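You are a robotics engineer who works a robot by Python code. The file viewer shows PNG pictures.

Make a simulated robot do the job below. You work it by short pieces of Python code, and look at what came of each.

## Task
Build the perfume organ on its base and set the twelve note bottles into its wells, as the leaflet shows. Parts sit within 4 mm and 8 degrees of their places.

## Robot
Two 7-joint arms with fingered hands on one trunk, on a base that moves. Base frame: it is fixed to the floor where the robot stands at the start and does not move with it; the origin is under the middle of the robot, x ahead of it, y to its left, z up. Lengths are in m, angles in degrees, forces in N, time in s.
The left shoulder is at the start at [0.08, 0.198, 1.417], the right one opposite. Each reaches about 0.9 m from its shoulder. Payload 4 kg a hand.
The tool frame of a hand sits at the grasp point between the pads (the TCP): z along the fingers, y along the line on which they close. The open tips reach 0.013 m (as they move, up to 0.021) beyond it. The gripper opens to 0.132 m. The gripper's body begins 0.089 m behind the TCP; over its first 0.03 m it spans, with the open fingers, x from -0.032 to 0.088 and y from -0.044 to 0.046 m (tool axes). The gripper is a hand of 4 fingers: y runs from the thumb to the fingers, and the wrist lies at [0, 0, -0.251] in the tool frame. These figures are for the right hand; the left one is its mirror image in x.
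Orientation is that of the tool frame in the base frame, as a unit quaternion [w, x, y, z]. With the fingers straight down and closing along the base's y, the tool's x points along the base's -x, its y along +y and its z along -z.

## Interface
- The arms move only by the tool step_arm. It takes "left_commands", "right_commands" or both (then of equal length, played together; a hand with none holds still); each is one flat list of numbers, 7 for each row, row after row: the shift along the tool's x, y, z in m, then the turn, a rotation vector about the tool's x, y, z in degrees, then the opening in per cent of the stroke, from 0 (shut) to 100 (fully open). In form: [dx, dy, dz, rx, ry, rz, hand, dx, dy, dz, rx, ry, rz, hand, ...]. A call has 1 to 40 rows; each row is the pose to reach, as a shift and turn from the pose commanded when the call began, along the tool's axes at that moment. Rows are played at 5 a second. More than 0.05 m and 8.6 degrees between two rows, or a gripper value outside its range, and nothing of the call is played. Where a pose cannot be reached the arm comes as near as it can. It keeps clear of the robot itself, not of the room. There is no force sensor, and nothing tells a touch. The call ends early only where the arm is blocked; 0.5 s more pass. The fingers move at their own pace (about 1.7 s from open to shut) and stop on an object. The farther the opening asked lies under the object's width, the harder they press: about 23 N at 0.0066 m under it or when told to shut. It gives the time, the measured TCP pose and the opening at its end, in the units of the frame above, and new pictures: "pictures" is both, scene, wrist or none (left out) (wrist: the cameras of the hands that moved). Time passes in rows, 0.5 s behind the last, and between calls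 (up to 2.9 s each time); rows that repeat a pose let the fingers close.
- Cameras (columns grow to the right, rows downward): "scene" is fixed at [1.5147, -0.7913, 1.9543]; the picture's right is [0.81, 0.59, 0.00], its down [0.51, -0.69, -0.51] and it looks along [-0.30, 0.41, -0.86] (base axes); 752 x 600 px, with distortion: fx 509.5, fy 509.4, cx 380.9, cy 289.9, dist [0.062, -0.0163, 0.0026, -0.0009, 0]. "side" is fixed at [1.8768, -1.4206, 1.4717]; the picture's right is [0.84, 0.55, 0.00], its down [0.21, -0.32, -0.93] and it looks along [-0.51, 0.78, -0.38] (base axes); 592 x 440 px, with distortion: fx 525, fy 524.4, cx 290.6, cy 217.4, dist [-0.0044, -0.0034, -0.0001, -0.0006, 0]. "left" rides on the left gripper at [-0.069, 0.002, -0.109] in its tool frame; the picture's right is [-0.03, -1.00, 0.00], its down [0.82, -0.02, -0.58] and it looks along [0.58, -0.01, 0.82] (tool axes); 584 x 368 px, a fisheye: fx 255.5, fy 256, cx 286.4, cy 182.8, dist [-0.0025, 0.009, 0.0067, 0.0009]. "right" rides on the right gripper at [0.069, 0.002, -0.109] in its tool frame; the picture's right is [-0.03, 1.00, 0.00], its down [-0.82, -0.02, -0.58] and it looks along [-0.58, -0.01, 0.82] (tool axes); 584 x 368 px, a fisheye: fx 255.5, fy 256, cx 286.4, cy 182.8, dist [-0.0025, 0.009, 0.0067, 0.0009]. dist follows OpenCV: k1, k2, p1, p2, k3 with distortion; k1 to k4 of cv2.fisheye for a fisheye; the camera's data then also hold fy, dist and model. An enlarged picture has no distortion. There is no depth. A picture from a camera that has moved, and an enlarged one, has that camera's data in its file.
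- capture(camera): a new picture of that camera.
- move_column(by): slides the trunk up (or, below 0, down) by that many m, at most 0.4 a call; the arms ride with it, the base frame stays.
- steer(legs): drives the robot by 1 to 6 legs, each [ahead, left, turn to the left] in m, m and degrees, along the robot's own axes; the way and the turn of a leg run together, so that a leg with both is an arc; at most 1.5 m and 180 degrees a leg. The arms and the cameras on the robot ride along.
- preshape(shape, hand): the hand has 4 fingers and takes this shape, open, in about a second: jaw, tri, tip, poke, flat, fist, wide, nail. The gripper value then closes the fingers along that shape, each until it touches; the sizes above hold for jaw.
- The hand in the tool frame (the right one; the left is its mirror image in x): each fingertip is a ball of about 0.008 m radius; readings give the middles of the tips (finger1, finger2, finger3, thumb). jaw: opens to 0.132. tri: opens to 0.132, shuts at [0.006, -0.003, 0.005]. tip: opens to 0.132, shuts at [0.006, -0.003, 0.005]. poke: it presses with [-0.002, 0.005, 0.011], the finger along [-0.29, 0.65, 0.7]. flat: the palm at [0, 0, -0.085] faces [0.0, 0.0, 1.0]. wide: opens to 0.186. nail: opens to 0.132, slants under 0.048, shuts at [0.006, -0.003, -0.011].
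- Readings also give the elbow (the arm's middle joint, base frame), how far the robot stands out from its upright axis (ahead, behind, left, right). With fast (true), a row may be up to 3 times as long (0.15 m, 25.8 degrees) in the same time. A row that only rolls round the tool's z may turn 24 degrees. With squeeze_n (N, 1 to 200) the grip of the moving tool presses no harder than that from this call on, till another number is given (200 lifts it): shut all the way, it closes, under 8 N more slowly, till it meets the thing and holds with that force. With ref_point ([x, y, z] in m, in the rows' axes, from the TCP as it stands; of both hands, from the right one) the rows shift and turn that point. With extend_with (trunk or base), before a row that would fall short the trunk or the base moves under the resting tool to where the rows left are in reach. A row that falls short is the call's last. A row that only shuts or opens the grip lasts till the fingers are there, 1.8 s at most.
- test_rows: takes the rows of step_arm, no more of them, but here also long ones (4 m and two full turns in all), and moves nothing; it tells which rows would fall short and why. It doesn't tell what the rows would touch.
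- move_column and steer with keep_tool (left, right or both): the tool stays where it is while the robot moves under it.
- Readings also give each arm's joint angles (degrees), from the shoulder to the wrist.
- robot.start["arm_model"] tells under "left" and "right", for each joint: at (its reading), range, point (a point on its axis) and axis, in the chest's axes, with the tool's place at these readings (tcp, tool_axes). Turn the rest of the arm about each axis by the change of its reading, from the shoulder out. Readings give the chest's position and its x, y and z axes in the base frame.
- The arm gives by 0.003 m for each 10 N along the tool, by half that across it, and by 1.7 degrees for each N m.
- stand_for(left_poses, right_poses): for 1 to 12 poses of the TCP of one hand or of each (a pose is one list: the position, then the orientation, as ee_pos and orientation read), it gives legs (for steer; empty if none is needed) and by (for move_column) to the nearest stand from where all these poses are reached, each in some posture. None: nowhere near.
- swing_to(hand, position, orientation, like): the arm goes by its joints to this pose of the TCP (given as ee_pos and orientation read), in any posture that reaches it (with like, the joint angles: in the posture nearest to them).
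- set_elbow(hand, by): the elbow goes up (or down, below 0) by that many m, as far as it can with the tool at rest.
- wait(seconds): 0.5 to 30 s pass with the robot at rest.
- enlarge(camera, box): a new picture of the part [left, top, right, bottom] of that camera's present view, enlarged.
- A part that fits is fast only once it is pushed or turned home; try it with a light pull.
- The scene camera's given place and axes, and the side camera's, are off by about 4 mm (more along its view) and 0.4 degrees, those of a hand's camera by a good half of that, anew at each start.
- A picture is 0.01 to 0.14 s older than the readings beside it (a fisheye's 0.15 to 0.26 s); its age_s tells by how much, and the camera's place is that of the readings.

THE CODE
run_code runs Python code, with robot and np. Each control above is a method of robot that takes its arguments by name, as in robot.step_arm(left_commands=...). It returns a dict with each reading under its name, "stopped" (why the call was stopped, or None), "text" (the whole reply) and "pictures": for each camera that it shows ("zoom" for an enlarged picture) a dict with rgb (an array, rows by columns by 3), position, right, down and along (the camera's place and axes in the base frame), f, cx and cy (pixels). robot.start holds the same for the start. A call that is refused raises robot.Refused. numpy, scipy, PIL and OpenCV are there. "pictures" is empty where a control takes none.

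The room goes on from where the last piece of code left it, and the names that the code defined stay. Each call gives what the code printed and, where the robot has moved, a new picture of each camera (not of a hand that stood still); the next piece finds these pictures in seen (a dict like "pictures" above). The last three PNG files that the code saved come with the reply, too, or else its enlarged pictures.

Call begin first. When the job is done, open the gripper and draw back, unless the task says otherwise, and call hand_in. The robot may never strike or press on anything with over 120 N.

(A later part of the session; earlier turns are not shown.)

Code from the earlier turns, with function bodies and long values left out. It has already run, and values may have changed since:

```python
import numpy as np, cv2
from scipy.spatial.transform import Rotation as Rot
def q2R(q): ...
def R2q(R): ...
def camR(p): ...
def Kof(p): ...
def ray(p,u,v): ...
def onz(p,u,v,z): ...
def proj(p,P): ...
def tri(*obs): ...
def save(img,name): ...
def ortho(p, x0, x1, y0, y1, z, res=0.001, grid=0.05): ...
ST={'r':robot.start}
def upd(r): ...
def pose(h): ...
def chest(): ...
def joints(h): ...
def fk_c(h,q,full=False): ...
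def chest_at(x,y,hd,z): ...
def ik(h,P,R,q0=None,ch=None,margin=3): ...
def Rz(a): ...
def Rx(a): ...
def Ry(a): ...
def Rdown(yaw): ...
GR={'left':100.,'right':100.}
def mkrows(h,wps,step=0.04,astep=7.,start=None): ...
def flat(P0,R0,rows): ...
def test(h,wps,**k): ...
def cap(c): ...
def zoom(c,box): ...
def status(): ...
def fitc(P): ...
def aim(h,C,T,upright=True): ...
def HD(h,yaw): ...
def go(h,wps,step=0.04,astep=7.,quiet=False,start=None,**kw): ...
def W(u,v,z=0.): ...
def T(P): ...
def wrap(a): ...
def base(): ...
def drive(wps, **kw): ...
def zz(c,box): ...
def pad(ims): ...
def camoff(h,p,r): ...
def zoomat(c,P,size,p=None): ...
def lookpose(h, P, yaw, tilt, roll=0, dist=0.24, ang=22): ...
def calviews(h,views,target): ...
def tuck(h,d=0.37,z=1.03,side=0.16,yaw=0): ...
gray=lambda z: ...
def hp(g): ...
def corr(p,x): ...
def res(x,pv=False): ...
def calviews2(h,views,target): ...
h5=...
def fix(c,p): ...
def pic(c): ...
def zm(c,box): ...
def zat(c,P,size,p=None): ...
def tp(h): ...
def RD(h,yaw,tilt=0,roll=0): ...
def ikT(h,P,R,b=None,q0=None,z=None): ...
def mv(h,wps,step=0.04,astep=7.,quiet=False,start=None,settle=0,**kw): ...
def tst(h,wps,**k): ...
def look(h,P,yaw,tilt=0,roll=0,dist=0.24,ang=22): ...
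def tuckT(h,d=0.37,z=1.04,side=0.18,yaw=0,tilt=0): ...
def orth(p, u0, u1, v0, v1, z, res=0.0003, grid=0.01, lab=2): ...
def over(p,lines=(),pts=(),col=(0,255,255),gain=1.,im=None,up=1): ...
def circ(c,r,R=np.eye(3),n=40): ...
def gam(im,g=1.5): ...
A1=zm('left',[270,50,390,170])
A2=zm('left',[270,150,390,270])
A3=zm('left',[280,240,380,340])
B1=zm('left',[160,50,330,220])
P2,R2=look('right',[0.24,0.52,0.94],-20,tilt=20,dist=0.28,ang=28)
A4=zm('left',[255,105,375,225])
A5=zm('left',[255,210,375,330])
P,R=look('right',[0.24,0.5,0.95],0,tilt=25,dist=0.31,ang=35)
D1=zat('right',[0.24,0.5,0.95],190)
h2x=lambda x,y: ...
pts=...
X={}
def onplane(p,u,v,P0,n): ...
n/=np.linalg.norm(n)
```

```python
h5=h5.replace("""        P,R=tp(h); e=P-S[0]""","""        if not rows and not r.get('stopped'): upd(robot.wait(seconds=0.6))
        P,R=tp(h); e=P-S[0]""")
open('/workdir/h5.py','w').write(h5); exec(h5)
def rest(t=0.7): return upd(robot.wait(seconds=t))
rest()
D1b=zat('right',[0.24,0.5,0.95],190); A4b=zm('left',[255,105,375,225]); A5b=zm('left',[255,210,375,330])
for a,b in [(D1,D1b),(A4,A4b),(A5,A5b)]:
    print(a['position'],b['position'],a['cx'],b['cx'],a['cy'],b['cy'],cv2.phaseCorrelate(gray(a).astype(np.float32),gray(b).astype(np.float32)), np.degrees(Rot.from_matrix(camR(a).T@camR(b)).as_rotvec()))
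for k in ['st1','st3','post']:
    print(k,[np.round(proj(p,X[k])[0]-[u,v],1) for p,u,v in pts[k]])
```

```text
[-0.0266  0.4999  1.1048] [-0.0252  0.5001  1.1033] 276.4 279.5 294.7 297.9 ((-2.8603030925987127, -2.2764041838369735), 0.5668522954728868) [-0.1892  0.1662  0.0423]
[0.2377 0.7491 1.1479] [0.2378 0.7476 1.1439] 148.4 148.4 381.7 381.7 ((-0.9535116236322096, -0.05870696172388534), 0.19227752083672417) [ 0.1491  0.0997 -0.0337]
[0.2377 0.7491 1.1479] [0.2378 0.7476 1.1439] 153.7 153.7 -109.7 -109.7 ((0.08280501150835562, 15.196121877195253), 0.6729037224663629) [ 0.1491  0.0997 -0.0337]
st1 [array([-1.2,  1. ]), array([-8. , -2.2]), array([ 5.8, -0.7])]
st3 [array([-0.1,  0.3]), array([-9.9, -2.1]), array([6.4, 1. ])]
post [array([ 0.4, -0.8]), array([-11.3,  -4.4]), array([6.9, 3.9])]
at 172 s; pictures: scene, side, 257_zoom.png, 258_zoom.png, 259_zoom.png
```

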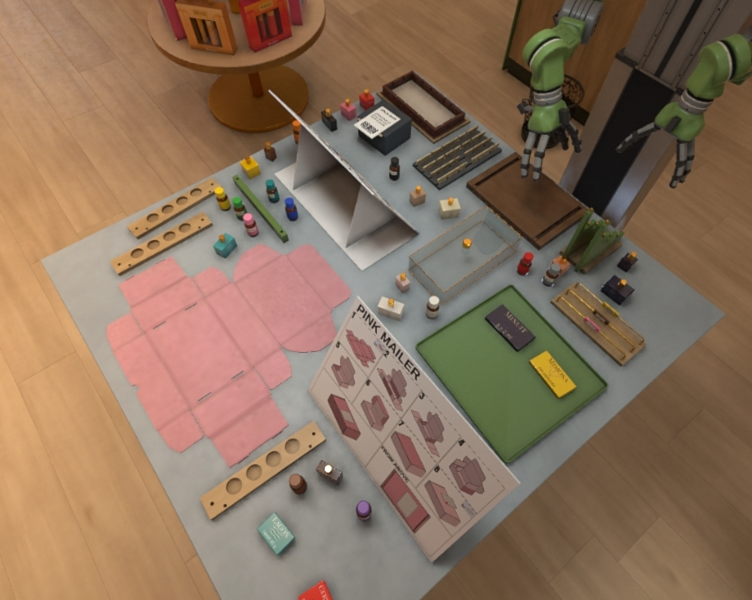

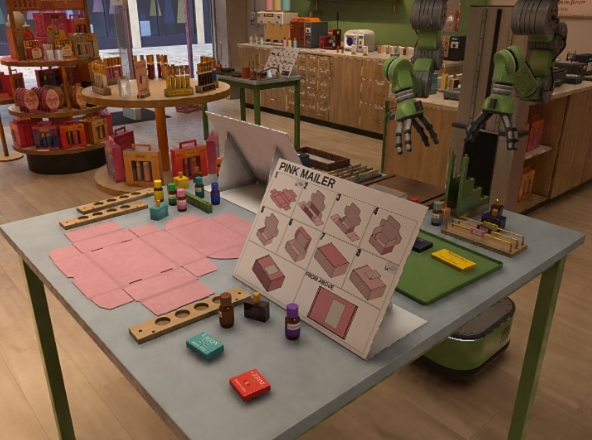

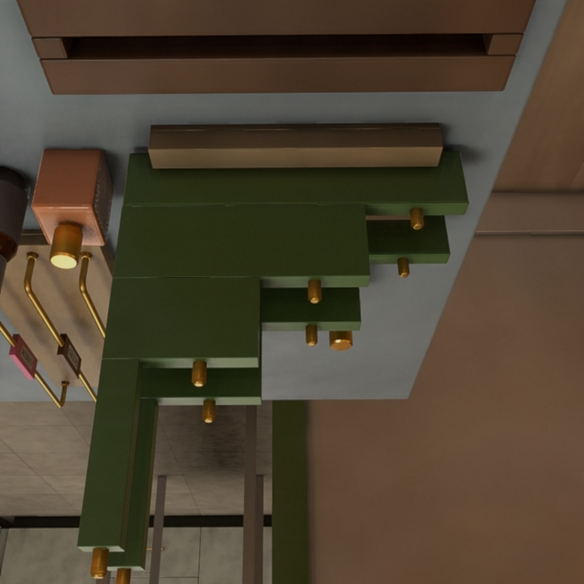

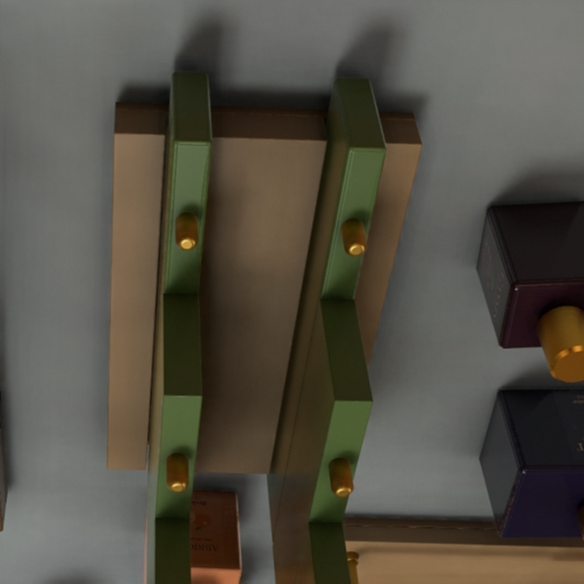

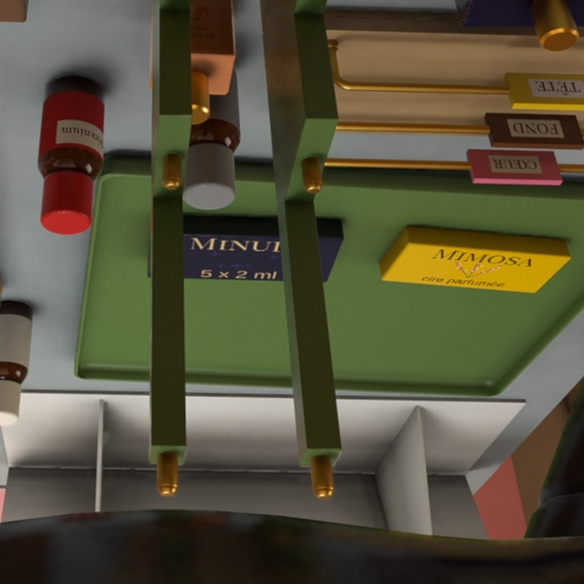

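```python
h6=r'''
from scipy.ndimage import map_coordinates
def boxedges(lo,hi,which='all'):
    x0,y0,z0=lo;x1,y1,z1=hi; E=[]
    for z in ([z1] if which=='top' else [z0,z1]):
        c=[(x0,y0,z),(x1,y0,z),(x1,y1,z),(x0,y1,z)]; E+=[(c[i],c[(i+1)%4]) for i in range(4)]
    if which!='top': E+=[((x,y,z0),(x,y,z1)) for x in (x0,x1) for y in (y0,y1)]
    return E
def msamples(M,cam,cnt=None,sp=0.003):
    Ps=[];Ts=[];out=[];i=0
    def N(L,mn=3):
        nonlocal i
        n=cnt[i] if cnt is not None else int(np.clip(L/sp,mn,30)); out.append(n); i+=1; return n
    def seg(a,b):
        a=np.array(a,float);b=np.array(b,float);L=np.linalg.norm(b-a);n=N(L,4); e=min(0.2,0.002/L)
        Ps.append(a+np.linspace(e,1-e,n)[:,None]*(b-a)); Ts.append(np.tile((b-a)/L,(n,1)))
    for a,b in M.get('segs',[]): seg(a,b)
    for c,r in M.get('circ',[]):
        n=N(2*np.pi*r*1.5,20); a=np.arange(n)*2*np.pi/n
        Ps.append(np.array(c)+r*np.stack([np.cos(a),np.sin(a),0*a],1)); Ts.append(np.stack([-np.sin(a),np.cos(a),0*a],1))
    for a,b,r in M.get('cyl',[]):
        a=np.array(a,float);b=np.array(b,float);ax=(b-a)/np.linalg.norm(b-a); w=cam-a; w=w-ax*(w@ax); D=np.linalg.norm(w); w/=D; s=np.cross(ax,w)
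        c=min(r/D,0.99)
        for sg in (1,-1):
            o=r*(c*w+sg*np.sqrt(1-c*c)*s); seg(a+o,b+o)
    return np.vstack(Ps),np.vstack(Ts),out
def visible(M,P,cam,eps=0.0004):
    vis=np.ones(len(P),bool); D=cam-P; D=np.where(np.abs(D)<1e-12,1e-12,D)
    for lo,hi in M.get('box',[]):
        t0=(np.array(lo)+eps-P)/D; t1=(np.array(hi)-eps-P)/D
        tn=np.minimum(t0,t1).max(1); tf=np.maximum(t0,t1).min(1); vis&=~((tn<tf)&(tf>0)&(tn<1))
    for c,r,z0,z1 in M.get('vcyl',[]):
        o=P[:,:2]-c; a=(D[:,:2]**2).sum(1); b=(o*D[:,:2]).sum(1); cc=(o*o).sum(1)-(r-eps)**2; di=b*b-a*cc; sq=np.sqrt(np.maximum(di,0))
        ta=(z0+eps-P[:,2])/D[:,2]; tb=(z1-eps-P[:,2])/D[:,2]
        tn=np.maximum((-b-sq)/a,np.minimum(ta,tb)); tf=np.minimum((-b+sq)/a,np.maximum(ta,tb)); vis&=~((di>0)&(tn<tf)&(tf>0)&(tn<1))
    return vis
def xpose(x,R0=None):
    R=Rot.from_rotvec(np.radians(x[3:6])).as_matrix(); return np.array(x[:3]),(R if R0 is None else R@R0)
def prep(p):
    if '_f' not in p: p['_f']=cv2.GaussianBlur(np.sqrt(p['rgb'].astype(np.float32)/255.),(0,0),0.8)
    return p['_f']
def findedges(p,uv,nr,w):
    f=prep(p); s=np.arange(-w-1,w+1.01,0.5); tg=np.stack([-nr[:,1],nr[:,0]],1); acc=0
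    for o in (-2,-1,0,1,2):
        Q=(uv[:,None,:]+s[None,:,None]*nr[:,None,:]+o*tg[:,None,:]).astype(np.float32)
        acc=acc+cv2.remap(f,Q[...,0],Q[...,1],cv2.INTER_LINEAR,borderMode=cv2.BORDER_REPLICATE)/5
    g=np.linalg.norm(acc[:,2:]-acc[:,:-2],axis=2); s=s[1:-1]
    pk=np.zeros_like(g,bool); pk[:,1:-1]=(g[:,1:-1]>=g[:,:-2])&(g[:,1:-1]>=g[:,2:])
    sc=np.sqrt(g)*np.exp(-0.5*(s/(w*0.8))**2)*pk; j=np.clip(sc.argmax(1),1,len(s)-2); k=np.arange(len(j))
    a,b,c=g[k,j-1],g[k,j],g[k,j+1]; d=np.clip(0.5*(a-c)/np.minimum(a-2*b+c,-1e-9),-1,1)
    return s[j]+0.5*d,np.where(sc.max(1)>0,b,0)
def occmask(p,uv):
    H,Wd=p['rgb'].shape[:2]; ok=(uv[:,0]>4)&(uv[:,0]<Wd-5)&(uv[:,1]>4)&(uv[:,1]<H-5)
    if 'mask' in p:
        m=p['mask']; ok&=~m[np.clip(uv[:,1].astype(int),0,H-1),np.clip(uv[:,0].astype(int),0,Wd-1)]
    return ok
def occl(Pw,cam,occ):
    vis=np.ones(len(Pw),bool)
    for o in occ:
        if isinstance(o[0],dict):
            M,t,R=o; vis&=visible(M,(Pw-t)@R,(cam-t)@R)
        else:
            a,b,r=o; D=cam-Pw; D/=np.linalg.norm(D,axis=1)[:,None]
            for c in np.linspace(a,b,8):
                w=c-Pw; t=(w*D).sum(1); vis&=~((t>0)&((w*w).sum(1)-t*t<r*r))
    return vis
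def efit(mf,x0,pics,sig,R0=None,ws=(12,7,4,3),camsig=(0.0005,0.06),occ=(),verbose=True,sp=0.003):
    # x = pose (m, deg) + model dims; sig = prior sigma for each (0 = fixed)
    x0=np.array(x0,float); sig=np.array(sig,float); fr=np.where(sig>0)[0]; x=x0.copy()
    keys=[]; gi=[]
    for p in pics:
        k=tuple(np.round(p['position'],5))
        if k not in keys: keys.append(k)
        gi.append(keys.index(k))
    ng=len(keys) if camsig else 0; y=np.zeros(len(fr)+6*ng)
    cs=np.array([camsig[0]]*3+[np.radians(camsig[1])]*3) if camsig else None
    def un(y):
        x=x0.copy(); x[fr]+=y[:len(fr)]*sig[fr]
        ps=[corr(p,y[len(fr)+6*g:len(fr)+6*g+6]*cs*p.get('cs',1)) for p,g in zip(pics,gi)] if ng else pics
        return x,ps
    for w in ws:
        x,ps=un(y); t,R=xpose(x,R0); M=mf(*x[6:]); dat=[]
        for p0,p in zip(pics,ps):
            cam=(p['position']-t)@R; P,Tn,cnt=msamples(M,cam,sp=sp); Pw=P@R.T+t
            uv=proj(p,Pw); d=proj(p,Pw+Tn@R.T*1e-4)-uv; d/=np.linalg.norm(d,axis=1)[:,None]+1e-12; nr=np.stack([-d[:,1],d[:,0]],1)
            ok=visible(M,P,cam)&occmask(p,uv)&((Pw-p['position'])@p['along']>0.01)&occl(Pw,p['position'],list(occ)+list(p0.get('occ',[])))
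            idx=np.where(ok)[0]
            if len(idx)==0: dat.append(None); continue
            s,g=findedges(p0,uv[idx],nr[idx],w); gd=g>0.008
            idx=idx[gd]; dat.append((cnt,idx,uv[idx]+s[gd,None]*nr[idx],nr[idx],np.minimum(g[gd]/0.04,1)**0.5))
        cs_=max(0.7,w/5)
        def raw(y):
            x,ps=un(y); t,R=xpose(x,R0); M=mf(*x[6:]); o=[]
            for p,dd in zip(ps,dat):
                if dd is None or len(dd[1])==0: o.append(np.zeros(0)); continue
                P,_,_=msamples(M,(p['position']-t)@R,dd[0]); o.append(((proj(p,P[dd[1]]@R.T+t)-dd[2])*dd[3]).sum(1))
            return o
        wt=np.concatenate([dd[4] for dd in dat if dd is not None])
        for it in range(3):
            r0=np.concatenate(raw(y)); J=np.stack([(np.concatenate(raw(y+1e-3*e))-r0)/1e-3 for e in np.eye(len(y))],1) if it==0 else J
            for k in range(4):
                r=r0 if k==0 else r0+J@dy
                ww=wt**2/(1+(r/cs_)**2)/(1.5**2); A=J.T@(J*ww[:,None])+np.eye(len(y)); dy=-np.linalg.solve(A,J.T@(ww*r0)+y)
            y=y+dy
    x,ps=un(y); o=raw(y); sd=np.zeros(len(x)); sd[fr]=np.sqrt(np.diag(np.linalg.inv(A)))[:len(fr)]*sig[fr]
    if verbose: print('fit',x,'\n  sd',sd,'\n  n',[len(a) for a in o],'med',[round(float(np.median(np.abs(a))),2) if len(a) else None for a in o])
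    return x,ps
def draw(p,items,g=1.5,up=1,occ=()):
    im=gam(p['rgb'],g)
    if up!=1: im=cv2.resize(im,None,fx=up,fy=up,interpolation=cv2.INTER_CUBIC)
    im=np.ascontiguousarray(im); cols=[(0,255,255),(255,0,255),(255,255,0),(255,0,0),(0,255,0),(0,0,255)]
    for i,(M,t,R) in enumerate(items):
        cam=(p['position']-t)@R; P,_,_=msamples(M,cam,sp=0.002); Pw=P@R.T+t
        ok=visible(M,P,cam)&((Pw-p['position'])@p['along']>0.01)&occl(Pw,p['position'],list(occ)+list(p.get('occ',[])))
        for u,v in (proj(p,Pw[ok])+.5)*up-.5 if ok.any() else []:
            if abs(u)<3000 and abs(v)<3000: cv2.circle(im,(int(round(u*16)),int(round(v*16))),14,cols[i%6],-1,cv2.LINE_AA,4)
    return im
def inst(mf,x,R0=None): return (mf(*x[6:]),*xpose(np.array(x,float),R0))
def handocc(h,tool=None):
    P,R=tool if tool is not None else tp(h); o=[]
    for f in ST['r'][h+'_fingertips']:
        f=np.array(f); s=np.sign(f[1]); k=np.array([f[0]*0.3+0.7*np.sign(f[0])*0.02,s*max(abs(f[1])*0.75+0.022,0.045),-0.06])
        o.append((P+R@f,P+R@k,0.0125)); o.append((P+R@k,P+R@np.array([k[0],s*0.04,-0.1]),0.016))
    o.append((P+R@np.array([0,-0.04,-0.115]),P+R@np.array([0,0.04,-0.115]),0.035))
    return o
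def look2(c,P,size,hands=('left','right')):
    z=zat(c,P,size); z['occ']=sum([handocc(h) for h in hands],[]); return z
def m_base(L=0.28,D=0.192,H=0.016,S=0.23,sw=0.011,sl=0.167):
    segs=boxedges((-L/2,-D/2,-H),(L/2,D/2,0))
    for s in (-1,1): segs+=boxedges((s*S/2-sw/2,-sl/2,-H),(s*S/2+sw/2,sl/2,0),'top')
    return dict(segs=segs,box=[((-L/2,-D/2,-H),(L/2,D/2,0))])
def m_panel(t=0.010,L=0.165,d=0.05,h1=0.032,dh=0.04,H=0.188,pr=0.003,ph=0.011,po=0.025):
    # origin: middle of the bottom face; +y is the front (low step)
    y=[L/2,L/2-d,L/2-2*d,L/2-3*d,-L/2]; z=[h1,h1+dh,h1+2*dh,H]
    prof=[(y[0],0)]
    for i in range(4): prof+=[(y[i],z[i]),(y[i+1],z[i])]
    prof+=[(y[4],0)]; segs=[]
    for i in range(len(prof)):
        a,b=prof[i],prof[(i+1)%len(prof)]
        segs+=[((s*t/2,*a),(s*t/2,*b)) for s in (-1,1)]+[((-t/2,*a),(t/2,*a))]
    py=[y[0]-po,y[1]-po,y[2]-po,(y[3]+y[4])/2]
    return dict(segs=segs,box=[((-t/2,y[4],0),(t/2,y[i],z[i])) for i in range(4)],
      cyl=[((0,py[i],z[i]+0.0005),(0,py[i],z[i]+ph-0.002),pr) for i in range(4)],vcyl=[((0,py[i]),pr,z[i],z[i]+ph) for i in range(4)],pegs=np.array([(0,py[i],z[i]) for i in range(4)]))
'''
open('/workdir/h6.py','w').write(h6); exec(h6)
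BV=[]
for tgt,yaw,tilt in [([0.17,0.495,0.878],0,0),([0.10,0.495,0.878],-70,0),([-0.06,0.495,0.878],-90,0),([-0.05,0.495,0.878],-170,0)]:
    P,R=look('right',tgt,yaw,tilt,dist=0.26,ang=20); print(P,ikT('right',P,R))
    if P[0]>0.16: P[0]=0.13
    mv('right',[(P,R)],quiet=True)
    for dv in (-0.05,0.05): BV.append(look2('right',[0.17 if tgt[0]>0 else -0.06,0.495+dv,0.878],130))
xb=[0.055,0.496,0.878,0,0,-0.8,0.28,0.192,0.016,0.23,0.011,0.167]
save(np.vstack([pad([draw(p,[inst(m_base,xb)]) for p in BV[i:i+4]]) for i in (0,4)]),'a.png')
```

```text
[0.1474 0.4934 1.0141] (array([-41.,   2.,  63.,  41., 130., 134.,  -9.]), np.float64(0.0), np.float64(0.0))
[0.0907 0.5157 1.0141] (array([-37.,  -9.,  60.,  61., 120., 148.,  47.]), np.float64(0.0), np.float64(0.0))
[-0.0616  0.5176  1.0141] (array([-17., -29.,  70.,  73., 117., 151.,  44.]), np.float64(0.0), np.float64(0.0))
[-0.028   0.5005  1.0141] (array([-21., -16.,  56.,  77., 109., 161., 120.]), np.float64(0.0), np.float64(0.0))
at 183 s; pictures: scene, right, side
```

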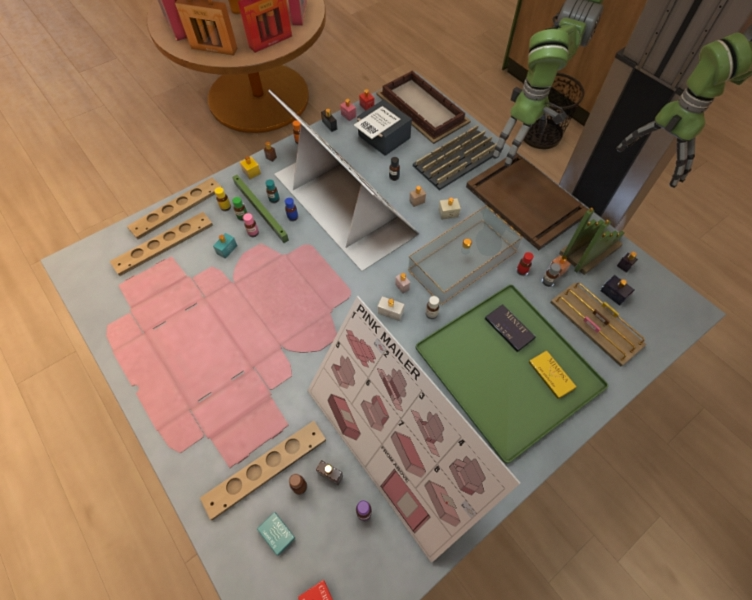

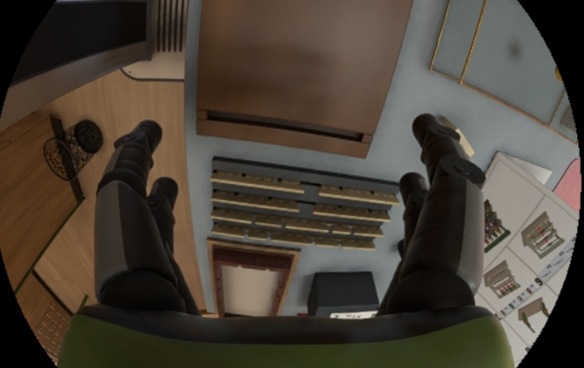

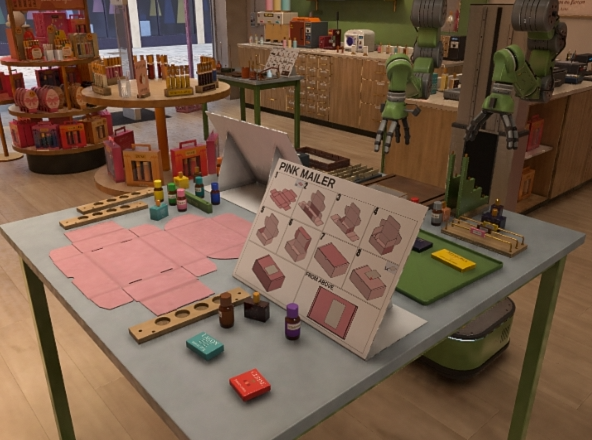

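```python
import os; print(os.getcwd(),os.path.getsize('a.png'))
xb,ps=efit(m_base,xb,BV,[.005,.005,.003,0,0,1,.005,.005,.003,.005,.001,.003],ws=(20,12,7,4,3))
save(pad([draw(p,[inst(m_base,xb)]) for p in ps[0:3]]),'a.png'); save(pad([draw(p,[inst(m_base,xb)]) for p in ps[4:7]]),'b.png')
```

```text
/workdir/runs/start0 2760719
fit [ 0.0519  0.4957  0.8771  0.      0.     -0.8029  0.2799  0.1927  0.016   0.23    0.0116  0.1691] 
  sd [0.0003 0.0004 0.0011 0.     0.     0.0395 0.001  0.0009 0.003  0.0008 0.0001 0.0008] 
  n [68, 68, 78, 78, 74, 71, 69, 70] med [0.19, 0.31, 0.18, 0.16, 0.31, 0.3, 0.11, 0.34]
at 183 s; pictures: a.png, b.png
```

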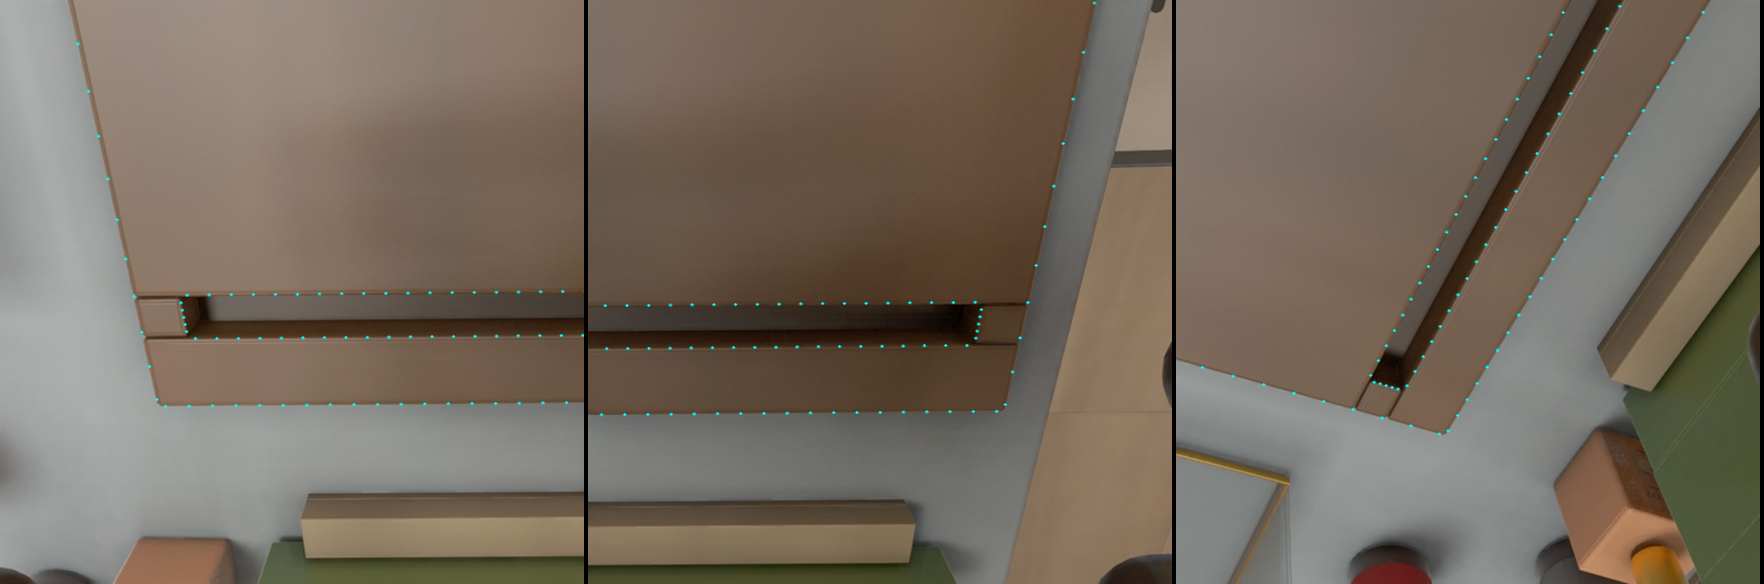

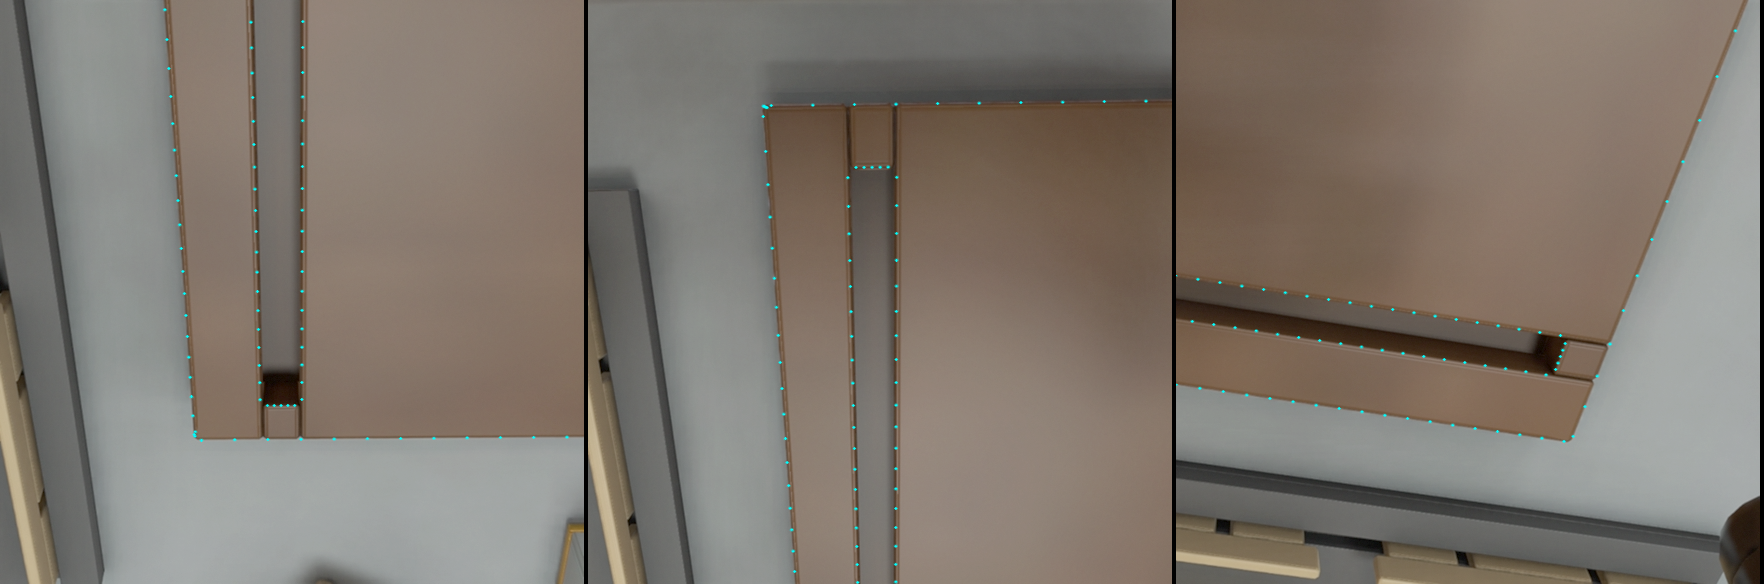

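```python
XB=xb.copy()
mv('right',[([0.0,0.52,1.03],RD('right',-60,10))],quiet=True)
mv('left',[([0.27,0.62,1.07],RD('left',-90,10))],quiet=True)
PV=[look2('left',[0.27,0.55,0.9],130),look2('left',[0.27,0.46,0.99],130)]
P,R=look('right',[0.25,0.5,0.95],-10,tilt=25,dist=0.31,ang=35); mv('right',[(P,R)],quiet=True)
PV+=[look2('right',[0.25,0.52,0.91],130),look2('right',[0.25,0.46,1.0],130)]
PV+=[D1b,A4b,A5b]
x1=[0.250,0.503,0.866,0,0,-0.8,0.010,0.165,0.05,0.032,0.04,0.188,0.003,0.011,0.025]
x2=np.array(x1); x2[0]+=0.044
x1,ps=efit(m_panel,x1,PV,[.003,.003,.003,1,1,1,.001,.002,.001,.002,.001,.003,.0005,0,.002],ws=(14,8,5,3))
x2[6:]=x1[6:]; x2[:3]=x1[:3]+[0.044,-0.0006,0]
x2,ps2=efit(m_panel,x2,PV,[.003,.003,.003,1,1,1]+[0]*9,occ=[inst(m_panel,x1)])
save(pad([draw(p,[inst(m_panel,x1),inst(m_panel,x2)]) for p in ps[0:2]]),'a.png'); save(pad([draw(p,[inst(m_panel,x1)]) for p in ps[2:4]]),'b.png')
```

```text
SHORT [-0.0261  0.0341 -0.0154] 0.2660251458772676 time: 188.6
left_ee_pos: [1.5117, 0.3036, 1.0541]
left_orientation: [-0.07, -0.605, 0.791, -0.053]
left_grip_width: 0.1316
left_shape: jaw
left_fingertips: [[-0.0181, 0.0747, 0.0047], [0.0176, 0.0743, 0.0059], [0.0185, -0.074, 0.0048], [-0.0185, -0.0749, 0.0052]]
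left_joint angles: [5.7, -61.8, 56.2, 125.1, 126.2, 141.3, 29.5]
left_elbow: [1.567, 0.6255, 1.183]
left hand out of reach, approached a
fit [ 0.25    0.5021  0.862   0.0046 -0.0206 -0.9243  0.0098  0.165   0.0498  0.0355  0.04    0.1912  0.0029  0.011   0.0249] 
  sd [0.0004 0.0004 0.0006 0.068  0.0524 0.0535 0.     0.0003 0.0001 0.0002 0.0001 0.0004 0.     0.     0.0001] 
  n [191, 219, 228, 228, 321, 201, 180] med [0.29, 0.28, 0.43, 0.34, 0.33, 0.42, 0.29]
fit [ 0.2939  0.5012  0.8619 -0.0408 -0.0687 -0.8983  0.0098  0.165   0.0498  0.0355  0.04    0.1912  0.0029  0.011   0.0249] 
  sd [0.0003 0.0003 0.0003 0.0613 0.0577 0.0565 0.     0.     0.     0.     0.     0.     0.     0.     0.    ] 
  n [176, 215, 170, 225, 240, 169, 177] med [0.4, 0.21, 0.33, 0.33, 0.22, 0.32, 0.21]
at 192 s; pictures: scene, right, left, side, a.png, b.png
```

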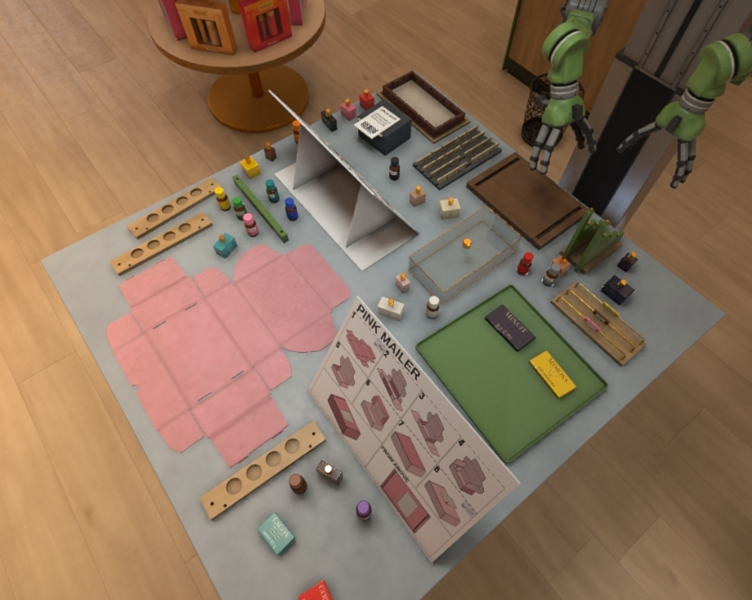

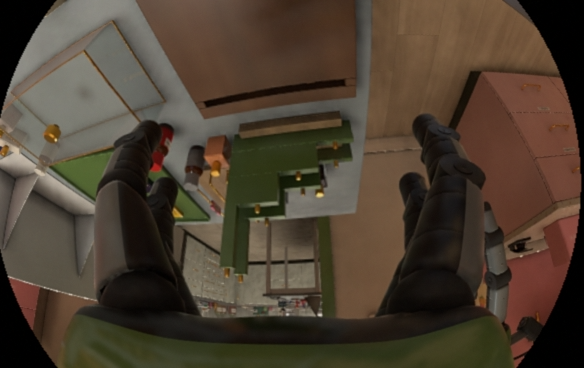

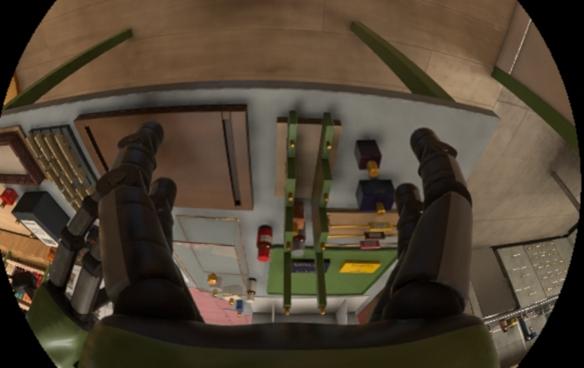

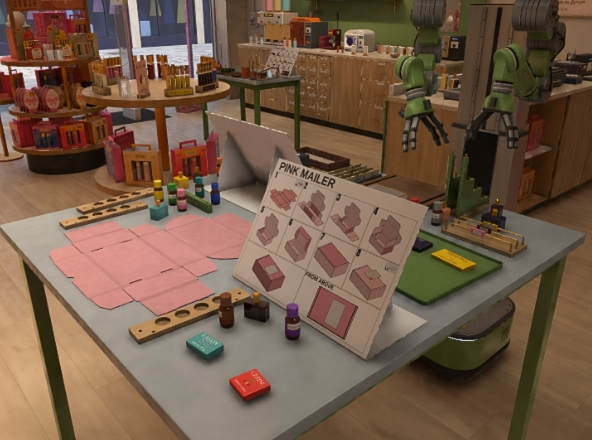

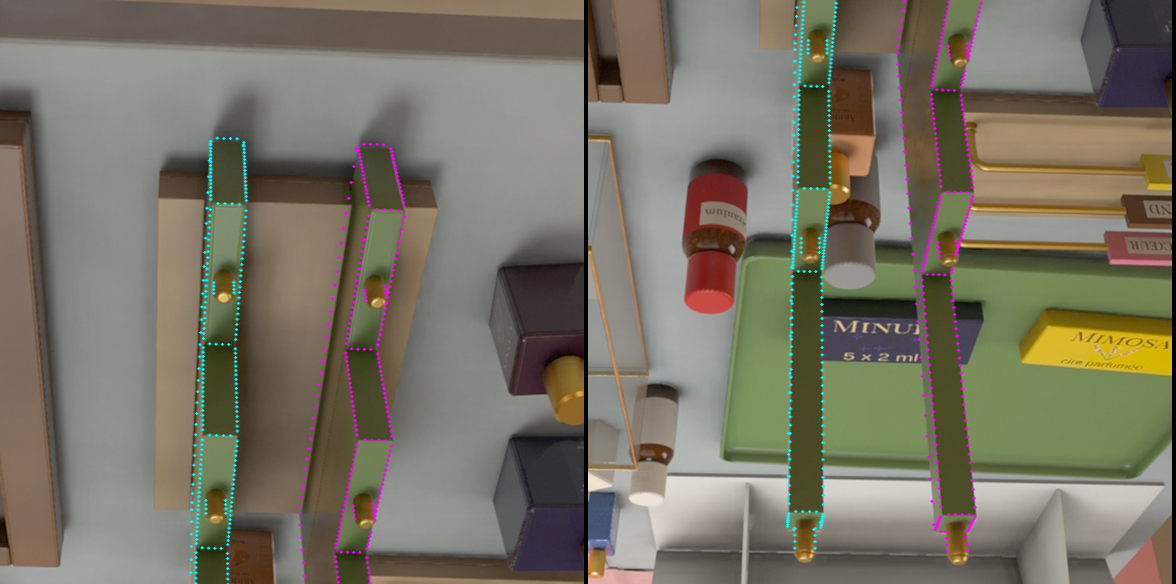

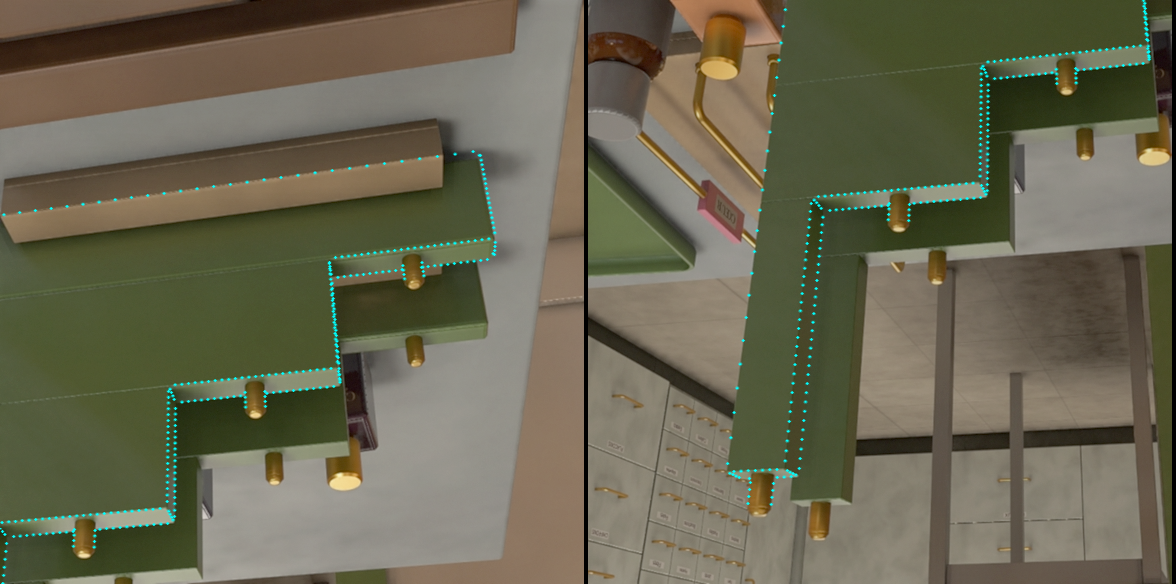

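```python
XP1,XP2=x1.copy(),x2.copy()
def grip(h,g,n=1,**kw):
    r=upd(robot.step_arm(**{h+'_commands':[0,0,0,0,0,0,float(g)]*n},**kw)); GR[h]=float(g); r=rest(0.5); return r[h+'_grip_width'],r[h+'_fingertips']
def shape(h,s):
    r=upd(robot.preshape(shape=s,hand=h)); GR[h]=100.; return r[h+'_grip_width'],r[h+'_fingertips']
mv('right',[([0.0,0.5,1.04],RD('right',-48,0))])
ims=[];ims2=[]
def handview(h):
    P,R=tp(h); z=zat('side',P+[0,0,0.06],75); L=[]
    for y in np.arange(-0.06,0.061,0.02): L.append([P+R@np.array([0,y,0.02]),P+R@np.array([0,y,-0.14])])
    for zz_ in np.arange(-0.14,0.021,0.02): L.append([P+R@np.array([0,-0.06,zz_]),P+R@np.array([0,0.06,zz_])])
    return over(z,L,gain=1.5)[:,130:470]
for s,g in [('jaw',22),('jaw',8),('tri',22),('tip',22),('nail',22)]:
    if ST['r']['right_shape']!=s: shape('right',s)
    print(s,g,grip('right',g)); ims.append(handview('right')); ims2.append(gam(cap('right')['rgb'][40:,110:470],1.6))
save(pad(ims),'a.png'); save(pad(ims2),'b.png')
```

```text
right at [-0.0018  0.4989  1.0411] err mm [-1.8 -1.1  1.1] deg 0.8 w 0.1316 q [-25. -24.  81.  54. 124. 144.  16.]
jaw 22 (0.0278, [[0.0185, 0.0215, 0.005], [-0.018, 0.0223, 0.0044], [-0.0183, -0.0215, 0.0054], [0.0173, -0.0218, 0.0069]])
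jaw 8 (0.0099, [[0.0181, 0.0133, 0.0054], [-0.0174, 0.0133, 0.0055], [-0.018, -0.0124, 0.0053], [0.0182, -0.0128, 0.0059]])
tri 22 (0.0285, [[0.0181, 0.023, 0.005], [-0.0181, 0.022, 0.0051], [-0.0185, -0.0219, 0.0048], [0.0179, -0.0229, 0.0045]])
tip 22 (0.0273, [[0.0181, 0.0221, 0.0046], [-0.0177, 0.0219, 0.0052], [-0.0184, -0.0228, 0.0045], [0.0181, -0.0224, 0.0065]])
nail 22 (0.0296, [[0.0187, 0.0236, -0.0111], [-0.0179, 0.0224, -0.0111], [-0.0185, -0.0228, -0.0104], [0.0183, -0.0217, -0.0098]])
at 211 s; pictures: scene, right, side, a.png, b.png
```

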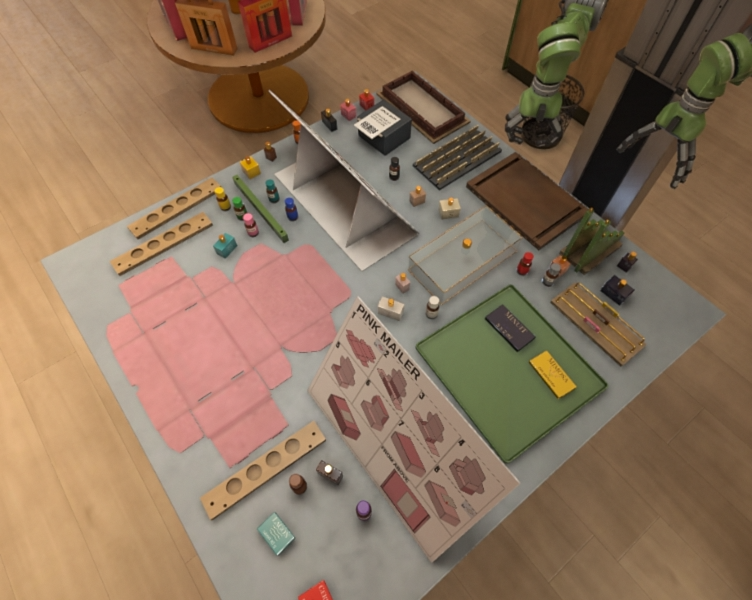

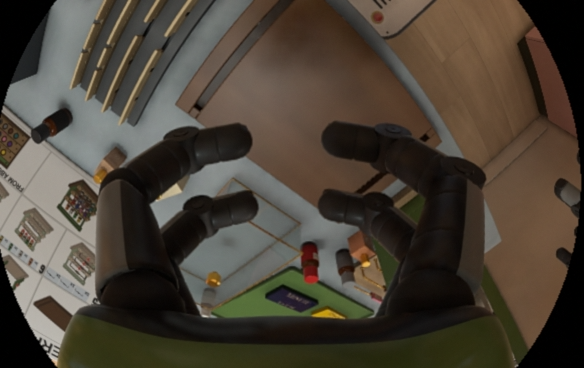

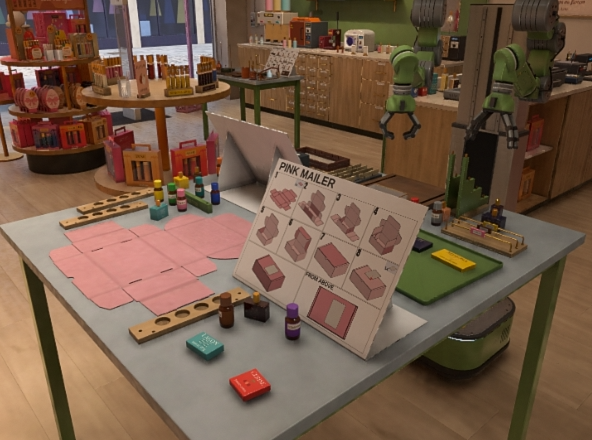

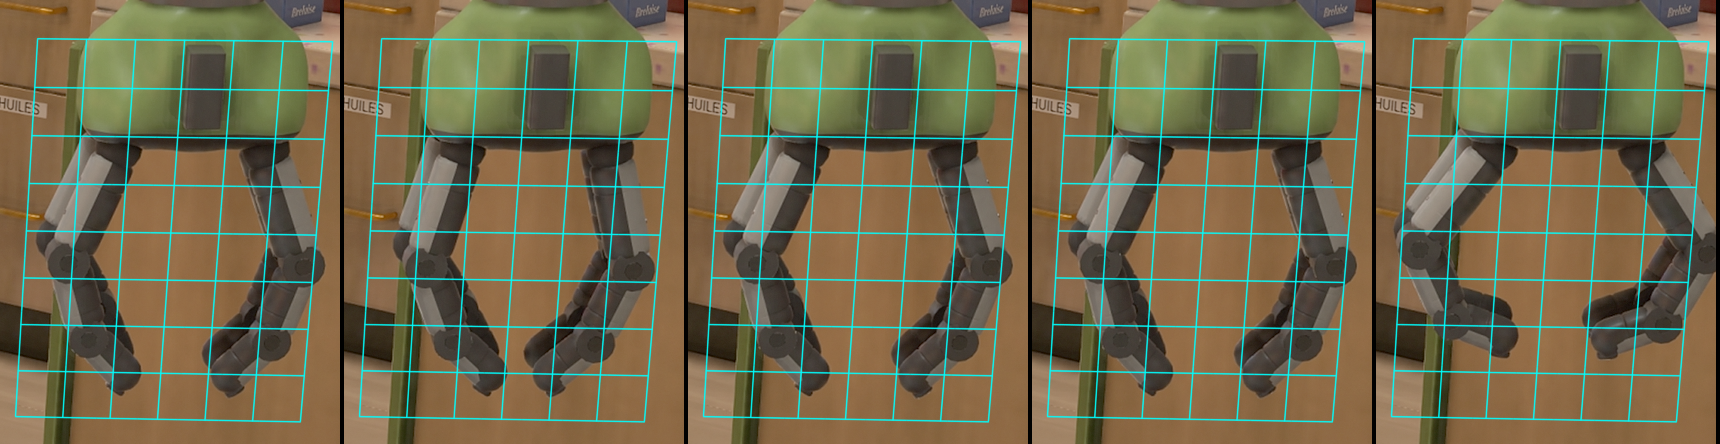

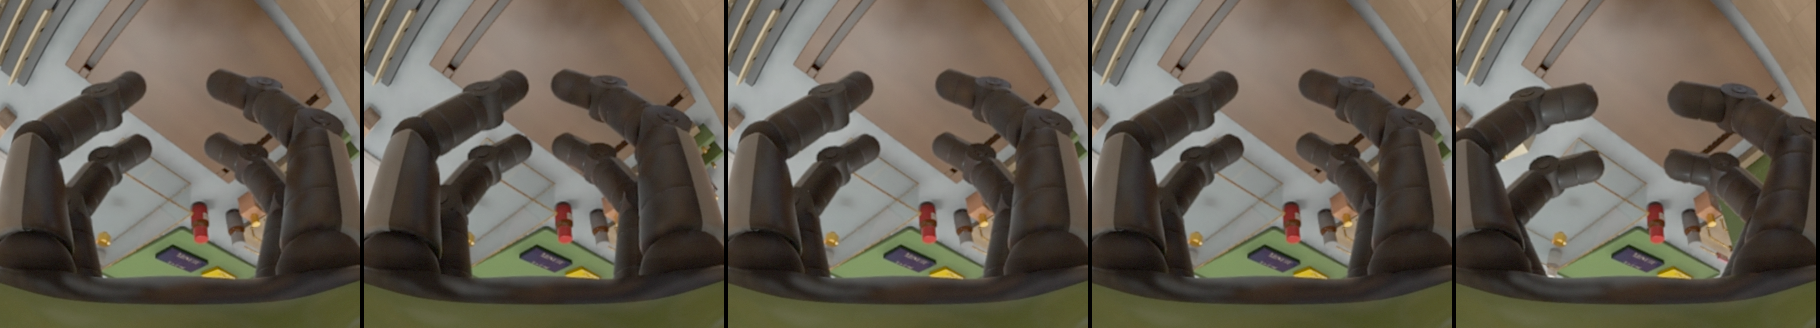

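```python
h7=r'''
def rest(t=0.7): return upd(robot.wait(seconds=t))
def grip(h,g,n=1,**kw):
    r=upd(robot.step_arm(**{h+'_commands':[0,0,0,0,0,0,float(g)]*n},**kw)); GR[h]=float(g); r=rest(0.6); return r[h+'_grip_width'],r[h+'_fingertips']
def shape(h,s):
    r=upd(robot.preshape(shape=s,hand=h)); GR[h]=100.; return r[h+'_grip_width']
class Short(Exception): pass
def perr(h,P,R):
    p,r=tp(h); return p-P,np.degrees(Rot.from_matrix(r@R.T).as_rotvec())
def mv(h,wps,step=0.04,astep=7.,quiet=False,start=None,tol=0.012,wait=0.7,**kw):
    S=start if start is not None else tp(h)
    rows=mkrows(h,wps,step,astep,start=S)
    while rows:
        P0,R0=S; n=0
        while n<min(40,len(rows)) and np.degrees(Rot.from_matrix(R0.T@rows[n][1]).magnitude())<130: n+=1
        part=rows[:n]; rows=rows[n:]; cmd={h+'_commands':flat(P0,R0,part)}
        t=robot.test_rows(**cmd)['text'].split('\n')[0]
        if 'every row is in reach' not in t: raise Short('not moved: '+t)
        r=upd(robot.step_arm(**cmd,**kw)); GR[h]=part[-1][2]; S=part[-1][:2]
        if r.get('stopped') or 'out of reach' in r['text']: raise Short(r['text'])
    if wait: r=rest(wait)
    e,ea=perr(h,*S)
    if not quiet: print(h,'at',S[0]+e,'err mm',np.round(e*1000,1),'deg',np.round(ea,1),'w',r[h+'_grip_width'],'q',np.round(r[h+'_joint angles']))
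    if np.linalg.norm(e)>tol or np.linalg.norm(ea)>3: raise Short('off by %s %s'%(e,ea))
    return S
def rel(h,d=(0,0,0),rv=(0,0,0),about=None,**kw):
    # shift d and turn rv (table axes, deg) about a point, relative to the commanded pose
    P,R=tp(h); Q=Rot.from_rotvec(np.radians(rv)).as_matrix(); c=P if about is None else np.array(about)
    return mv(h,[(c+Q@(P-c)+np.array(d),Q@R)],start=(P,R),**kw)
def fine(h,P,R,n=3,tol=0.0007,atol=0.2,quiet=False):
    for i in range(n):
        e,ea=perr(h,P,R)
        if np.linalg.norm(e)<tol and np.linalg.norm(ea)<atol: break
        mv(h,[(P,R)],quiet=True)
    e,ea=perr(h,P,R)
    if not quiet: print(h,'fine err mm',np.round(e*1000,1),'deg',np.round(ea,2))
def drv(wps,**kw):
    ok=drive(wps,**kw); rest(0.8)
    if not ok: raise Short('drive stopped')
'''
open('/workdir/h7.py','w').write(h7); exec(h7)
shape('right','jaw')
mv('right',[([-0.1,0.55,1.04],RD('right',-70,10))])
def pgrasp(x,h='left',depth=0.0095,tilt=10):
    t,R=xpose(x); Rg=R@RD(h,-90,tilt); Mid=t+R@np.array([0,-0.0405,x[9]+2*x[10]-depth]); return Mid-Rg[:,2]*0.005,Rg
Pg,Rg=pgrasp(XP1); print(Pg,ikT('left',Pg,Rg),ikT('left',Pg+[0,0,0.06],Rg))
print(grip('left',14))
print(tst('left',[(Pg-Rg[:,2]*0.05+[0,0.08,0.01],Rg),(Pg-Rg[:,2]*0.05,Rg),(Pg,Rg)]))
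```

```text
right at [-0.0971  0.5506  1.0382] err mm [ 2.9  0.6 -1.8] deg [ 0.1  0.4 -0.2] w 0.132 q [-12. -50.  76.  90. 132. 133.  34.]
[0.2493 0.4625 0.9729] (array([  3., -17.,  42.,  87., 135., 128.,  40.]), np.float64(0.0), np.float64(0.0)) (array([  3., -19.,  53.,  86., 124., 143.,  30.]), np.float64(0.0), np.float64(0.0))
(0.0183, [[-0.0181, 0.0166, 0.0051], [0.0179, 0.0165, 0.0052], [0.0175, -0.0175, 0.0049], [-0.0178, -0.0171, 0.005]])
every row is in reach
at 217 s; pictures: scene, right, left, side
```

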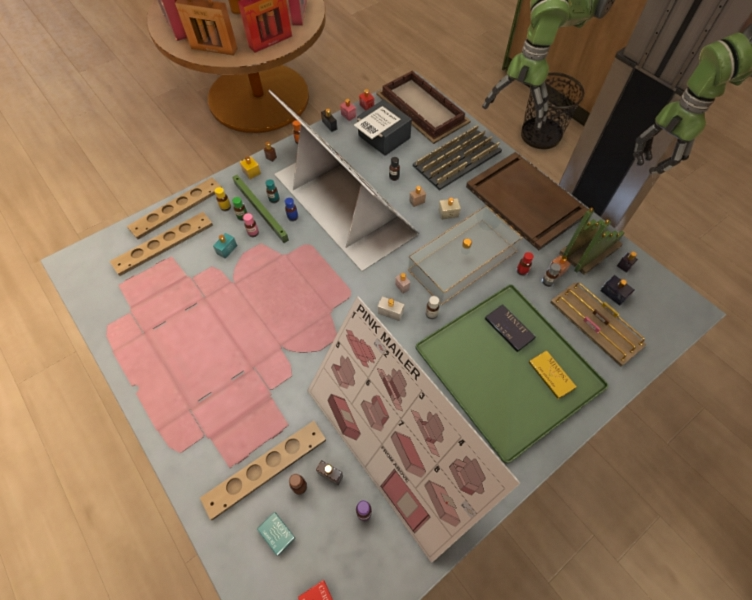

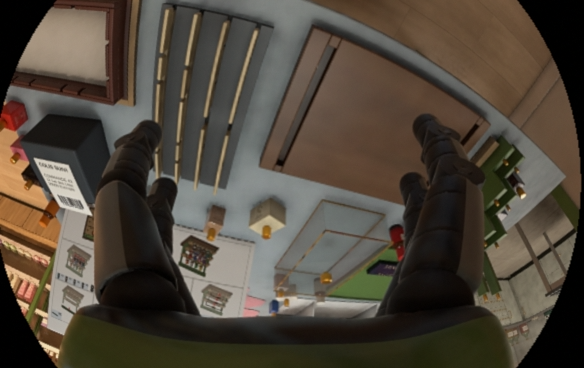

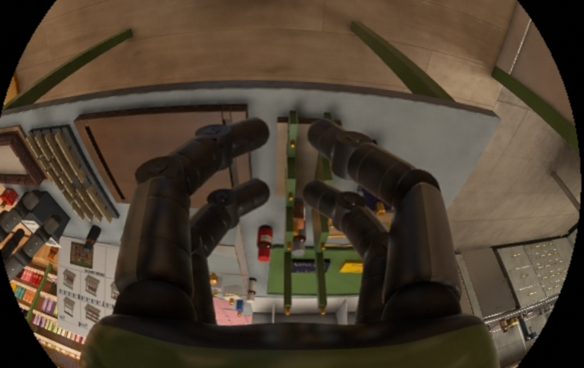

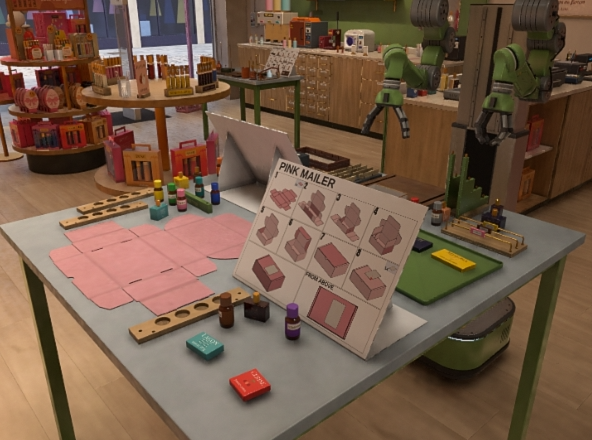

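```python
mv('left',[(Pg-Rg[:,2]*0.05+[0,0.06,0.005],Rg)])
fine('left',Pg-Rg[:,2]*0.05+[0,0.06,0.005],Rg)
mv('left',[(Pg-Rg[:,2]*0.03,Rg)],step=0.02)
fine('left',Pg-Rg[:,2]*0.03,Rg)
P,R=look('right',[0.25,0.48,0.97],-10,tilt=25,dist=0.31,ang=35); mv('right',[(P,R)])
a=look2('left',Pg,150); b=look2('right',Pg+[0,0,0.03],150)
save(pad([draw(a,[inst(m_panel,XP1)]),draw(b,[inst(m_panel,XP1)])]),'a.png'); print(perr('left',Pg-Rg[:,2]*0.03,Rg))
```

```text
left at [0.2517 0.5322 1.0256] err mm [ 2.2  1.  -1.6] deg [-0.2 -0.1  0.2] w 0.0183 q [  5. -37.  58.  99. 126. 141.  30.]
left fine err mm [ 0.4 -0.8  0.6] deg [-0.07 -0.1   0.18]
left at [0.2504 0.4693 1.0021] err mm [ 1.   1.6 -0.4] deg [ 0.2 -0.2 -0.3] w 0.0183 q [  4. -22.  50.  87. 130. 135.  35.]
left fine err mm [ 0.3 -0.4  0.8] deg [-0.11  0.18 -0.36]
right at [0.0896 0.5081 1.0579] err mm [0.  1.4 3. ] deg [-0.  -0.1 -0.1] w 0.132 q [-25. -26.  70.  72. 157. 124.  -2.]
(array([ 0.0006, -0.0002,  0.0008]), array([-0.119 ,  0.202 , -0.3644]))
at 232 s; pictures: scene, right, left, side, a.png
```

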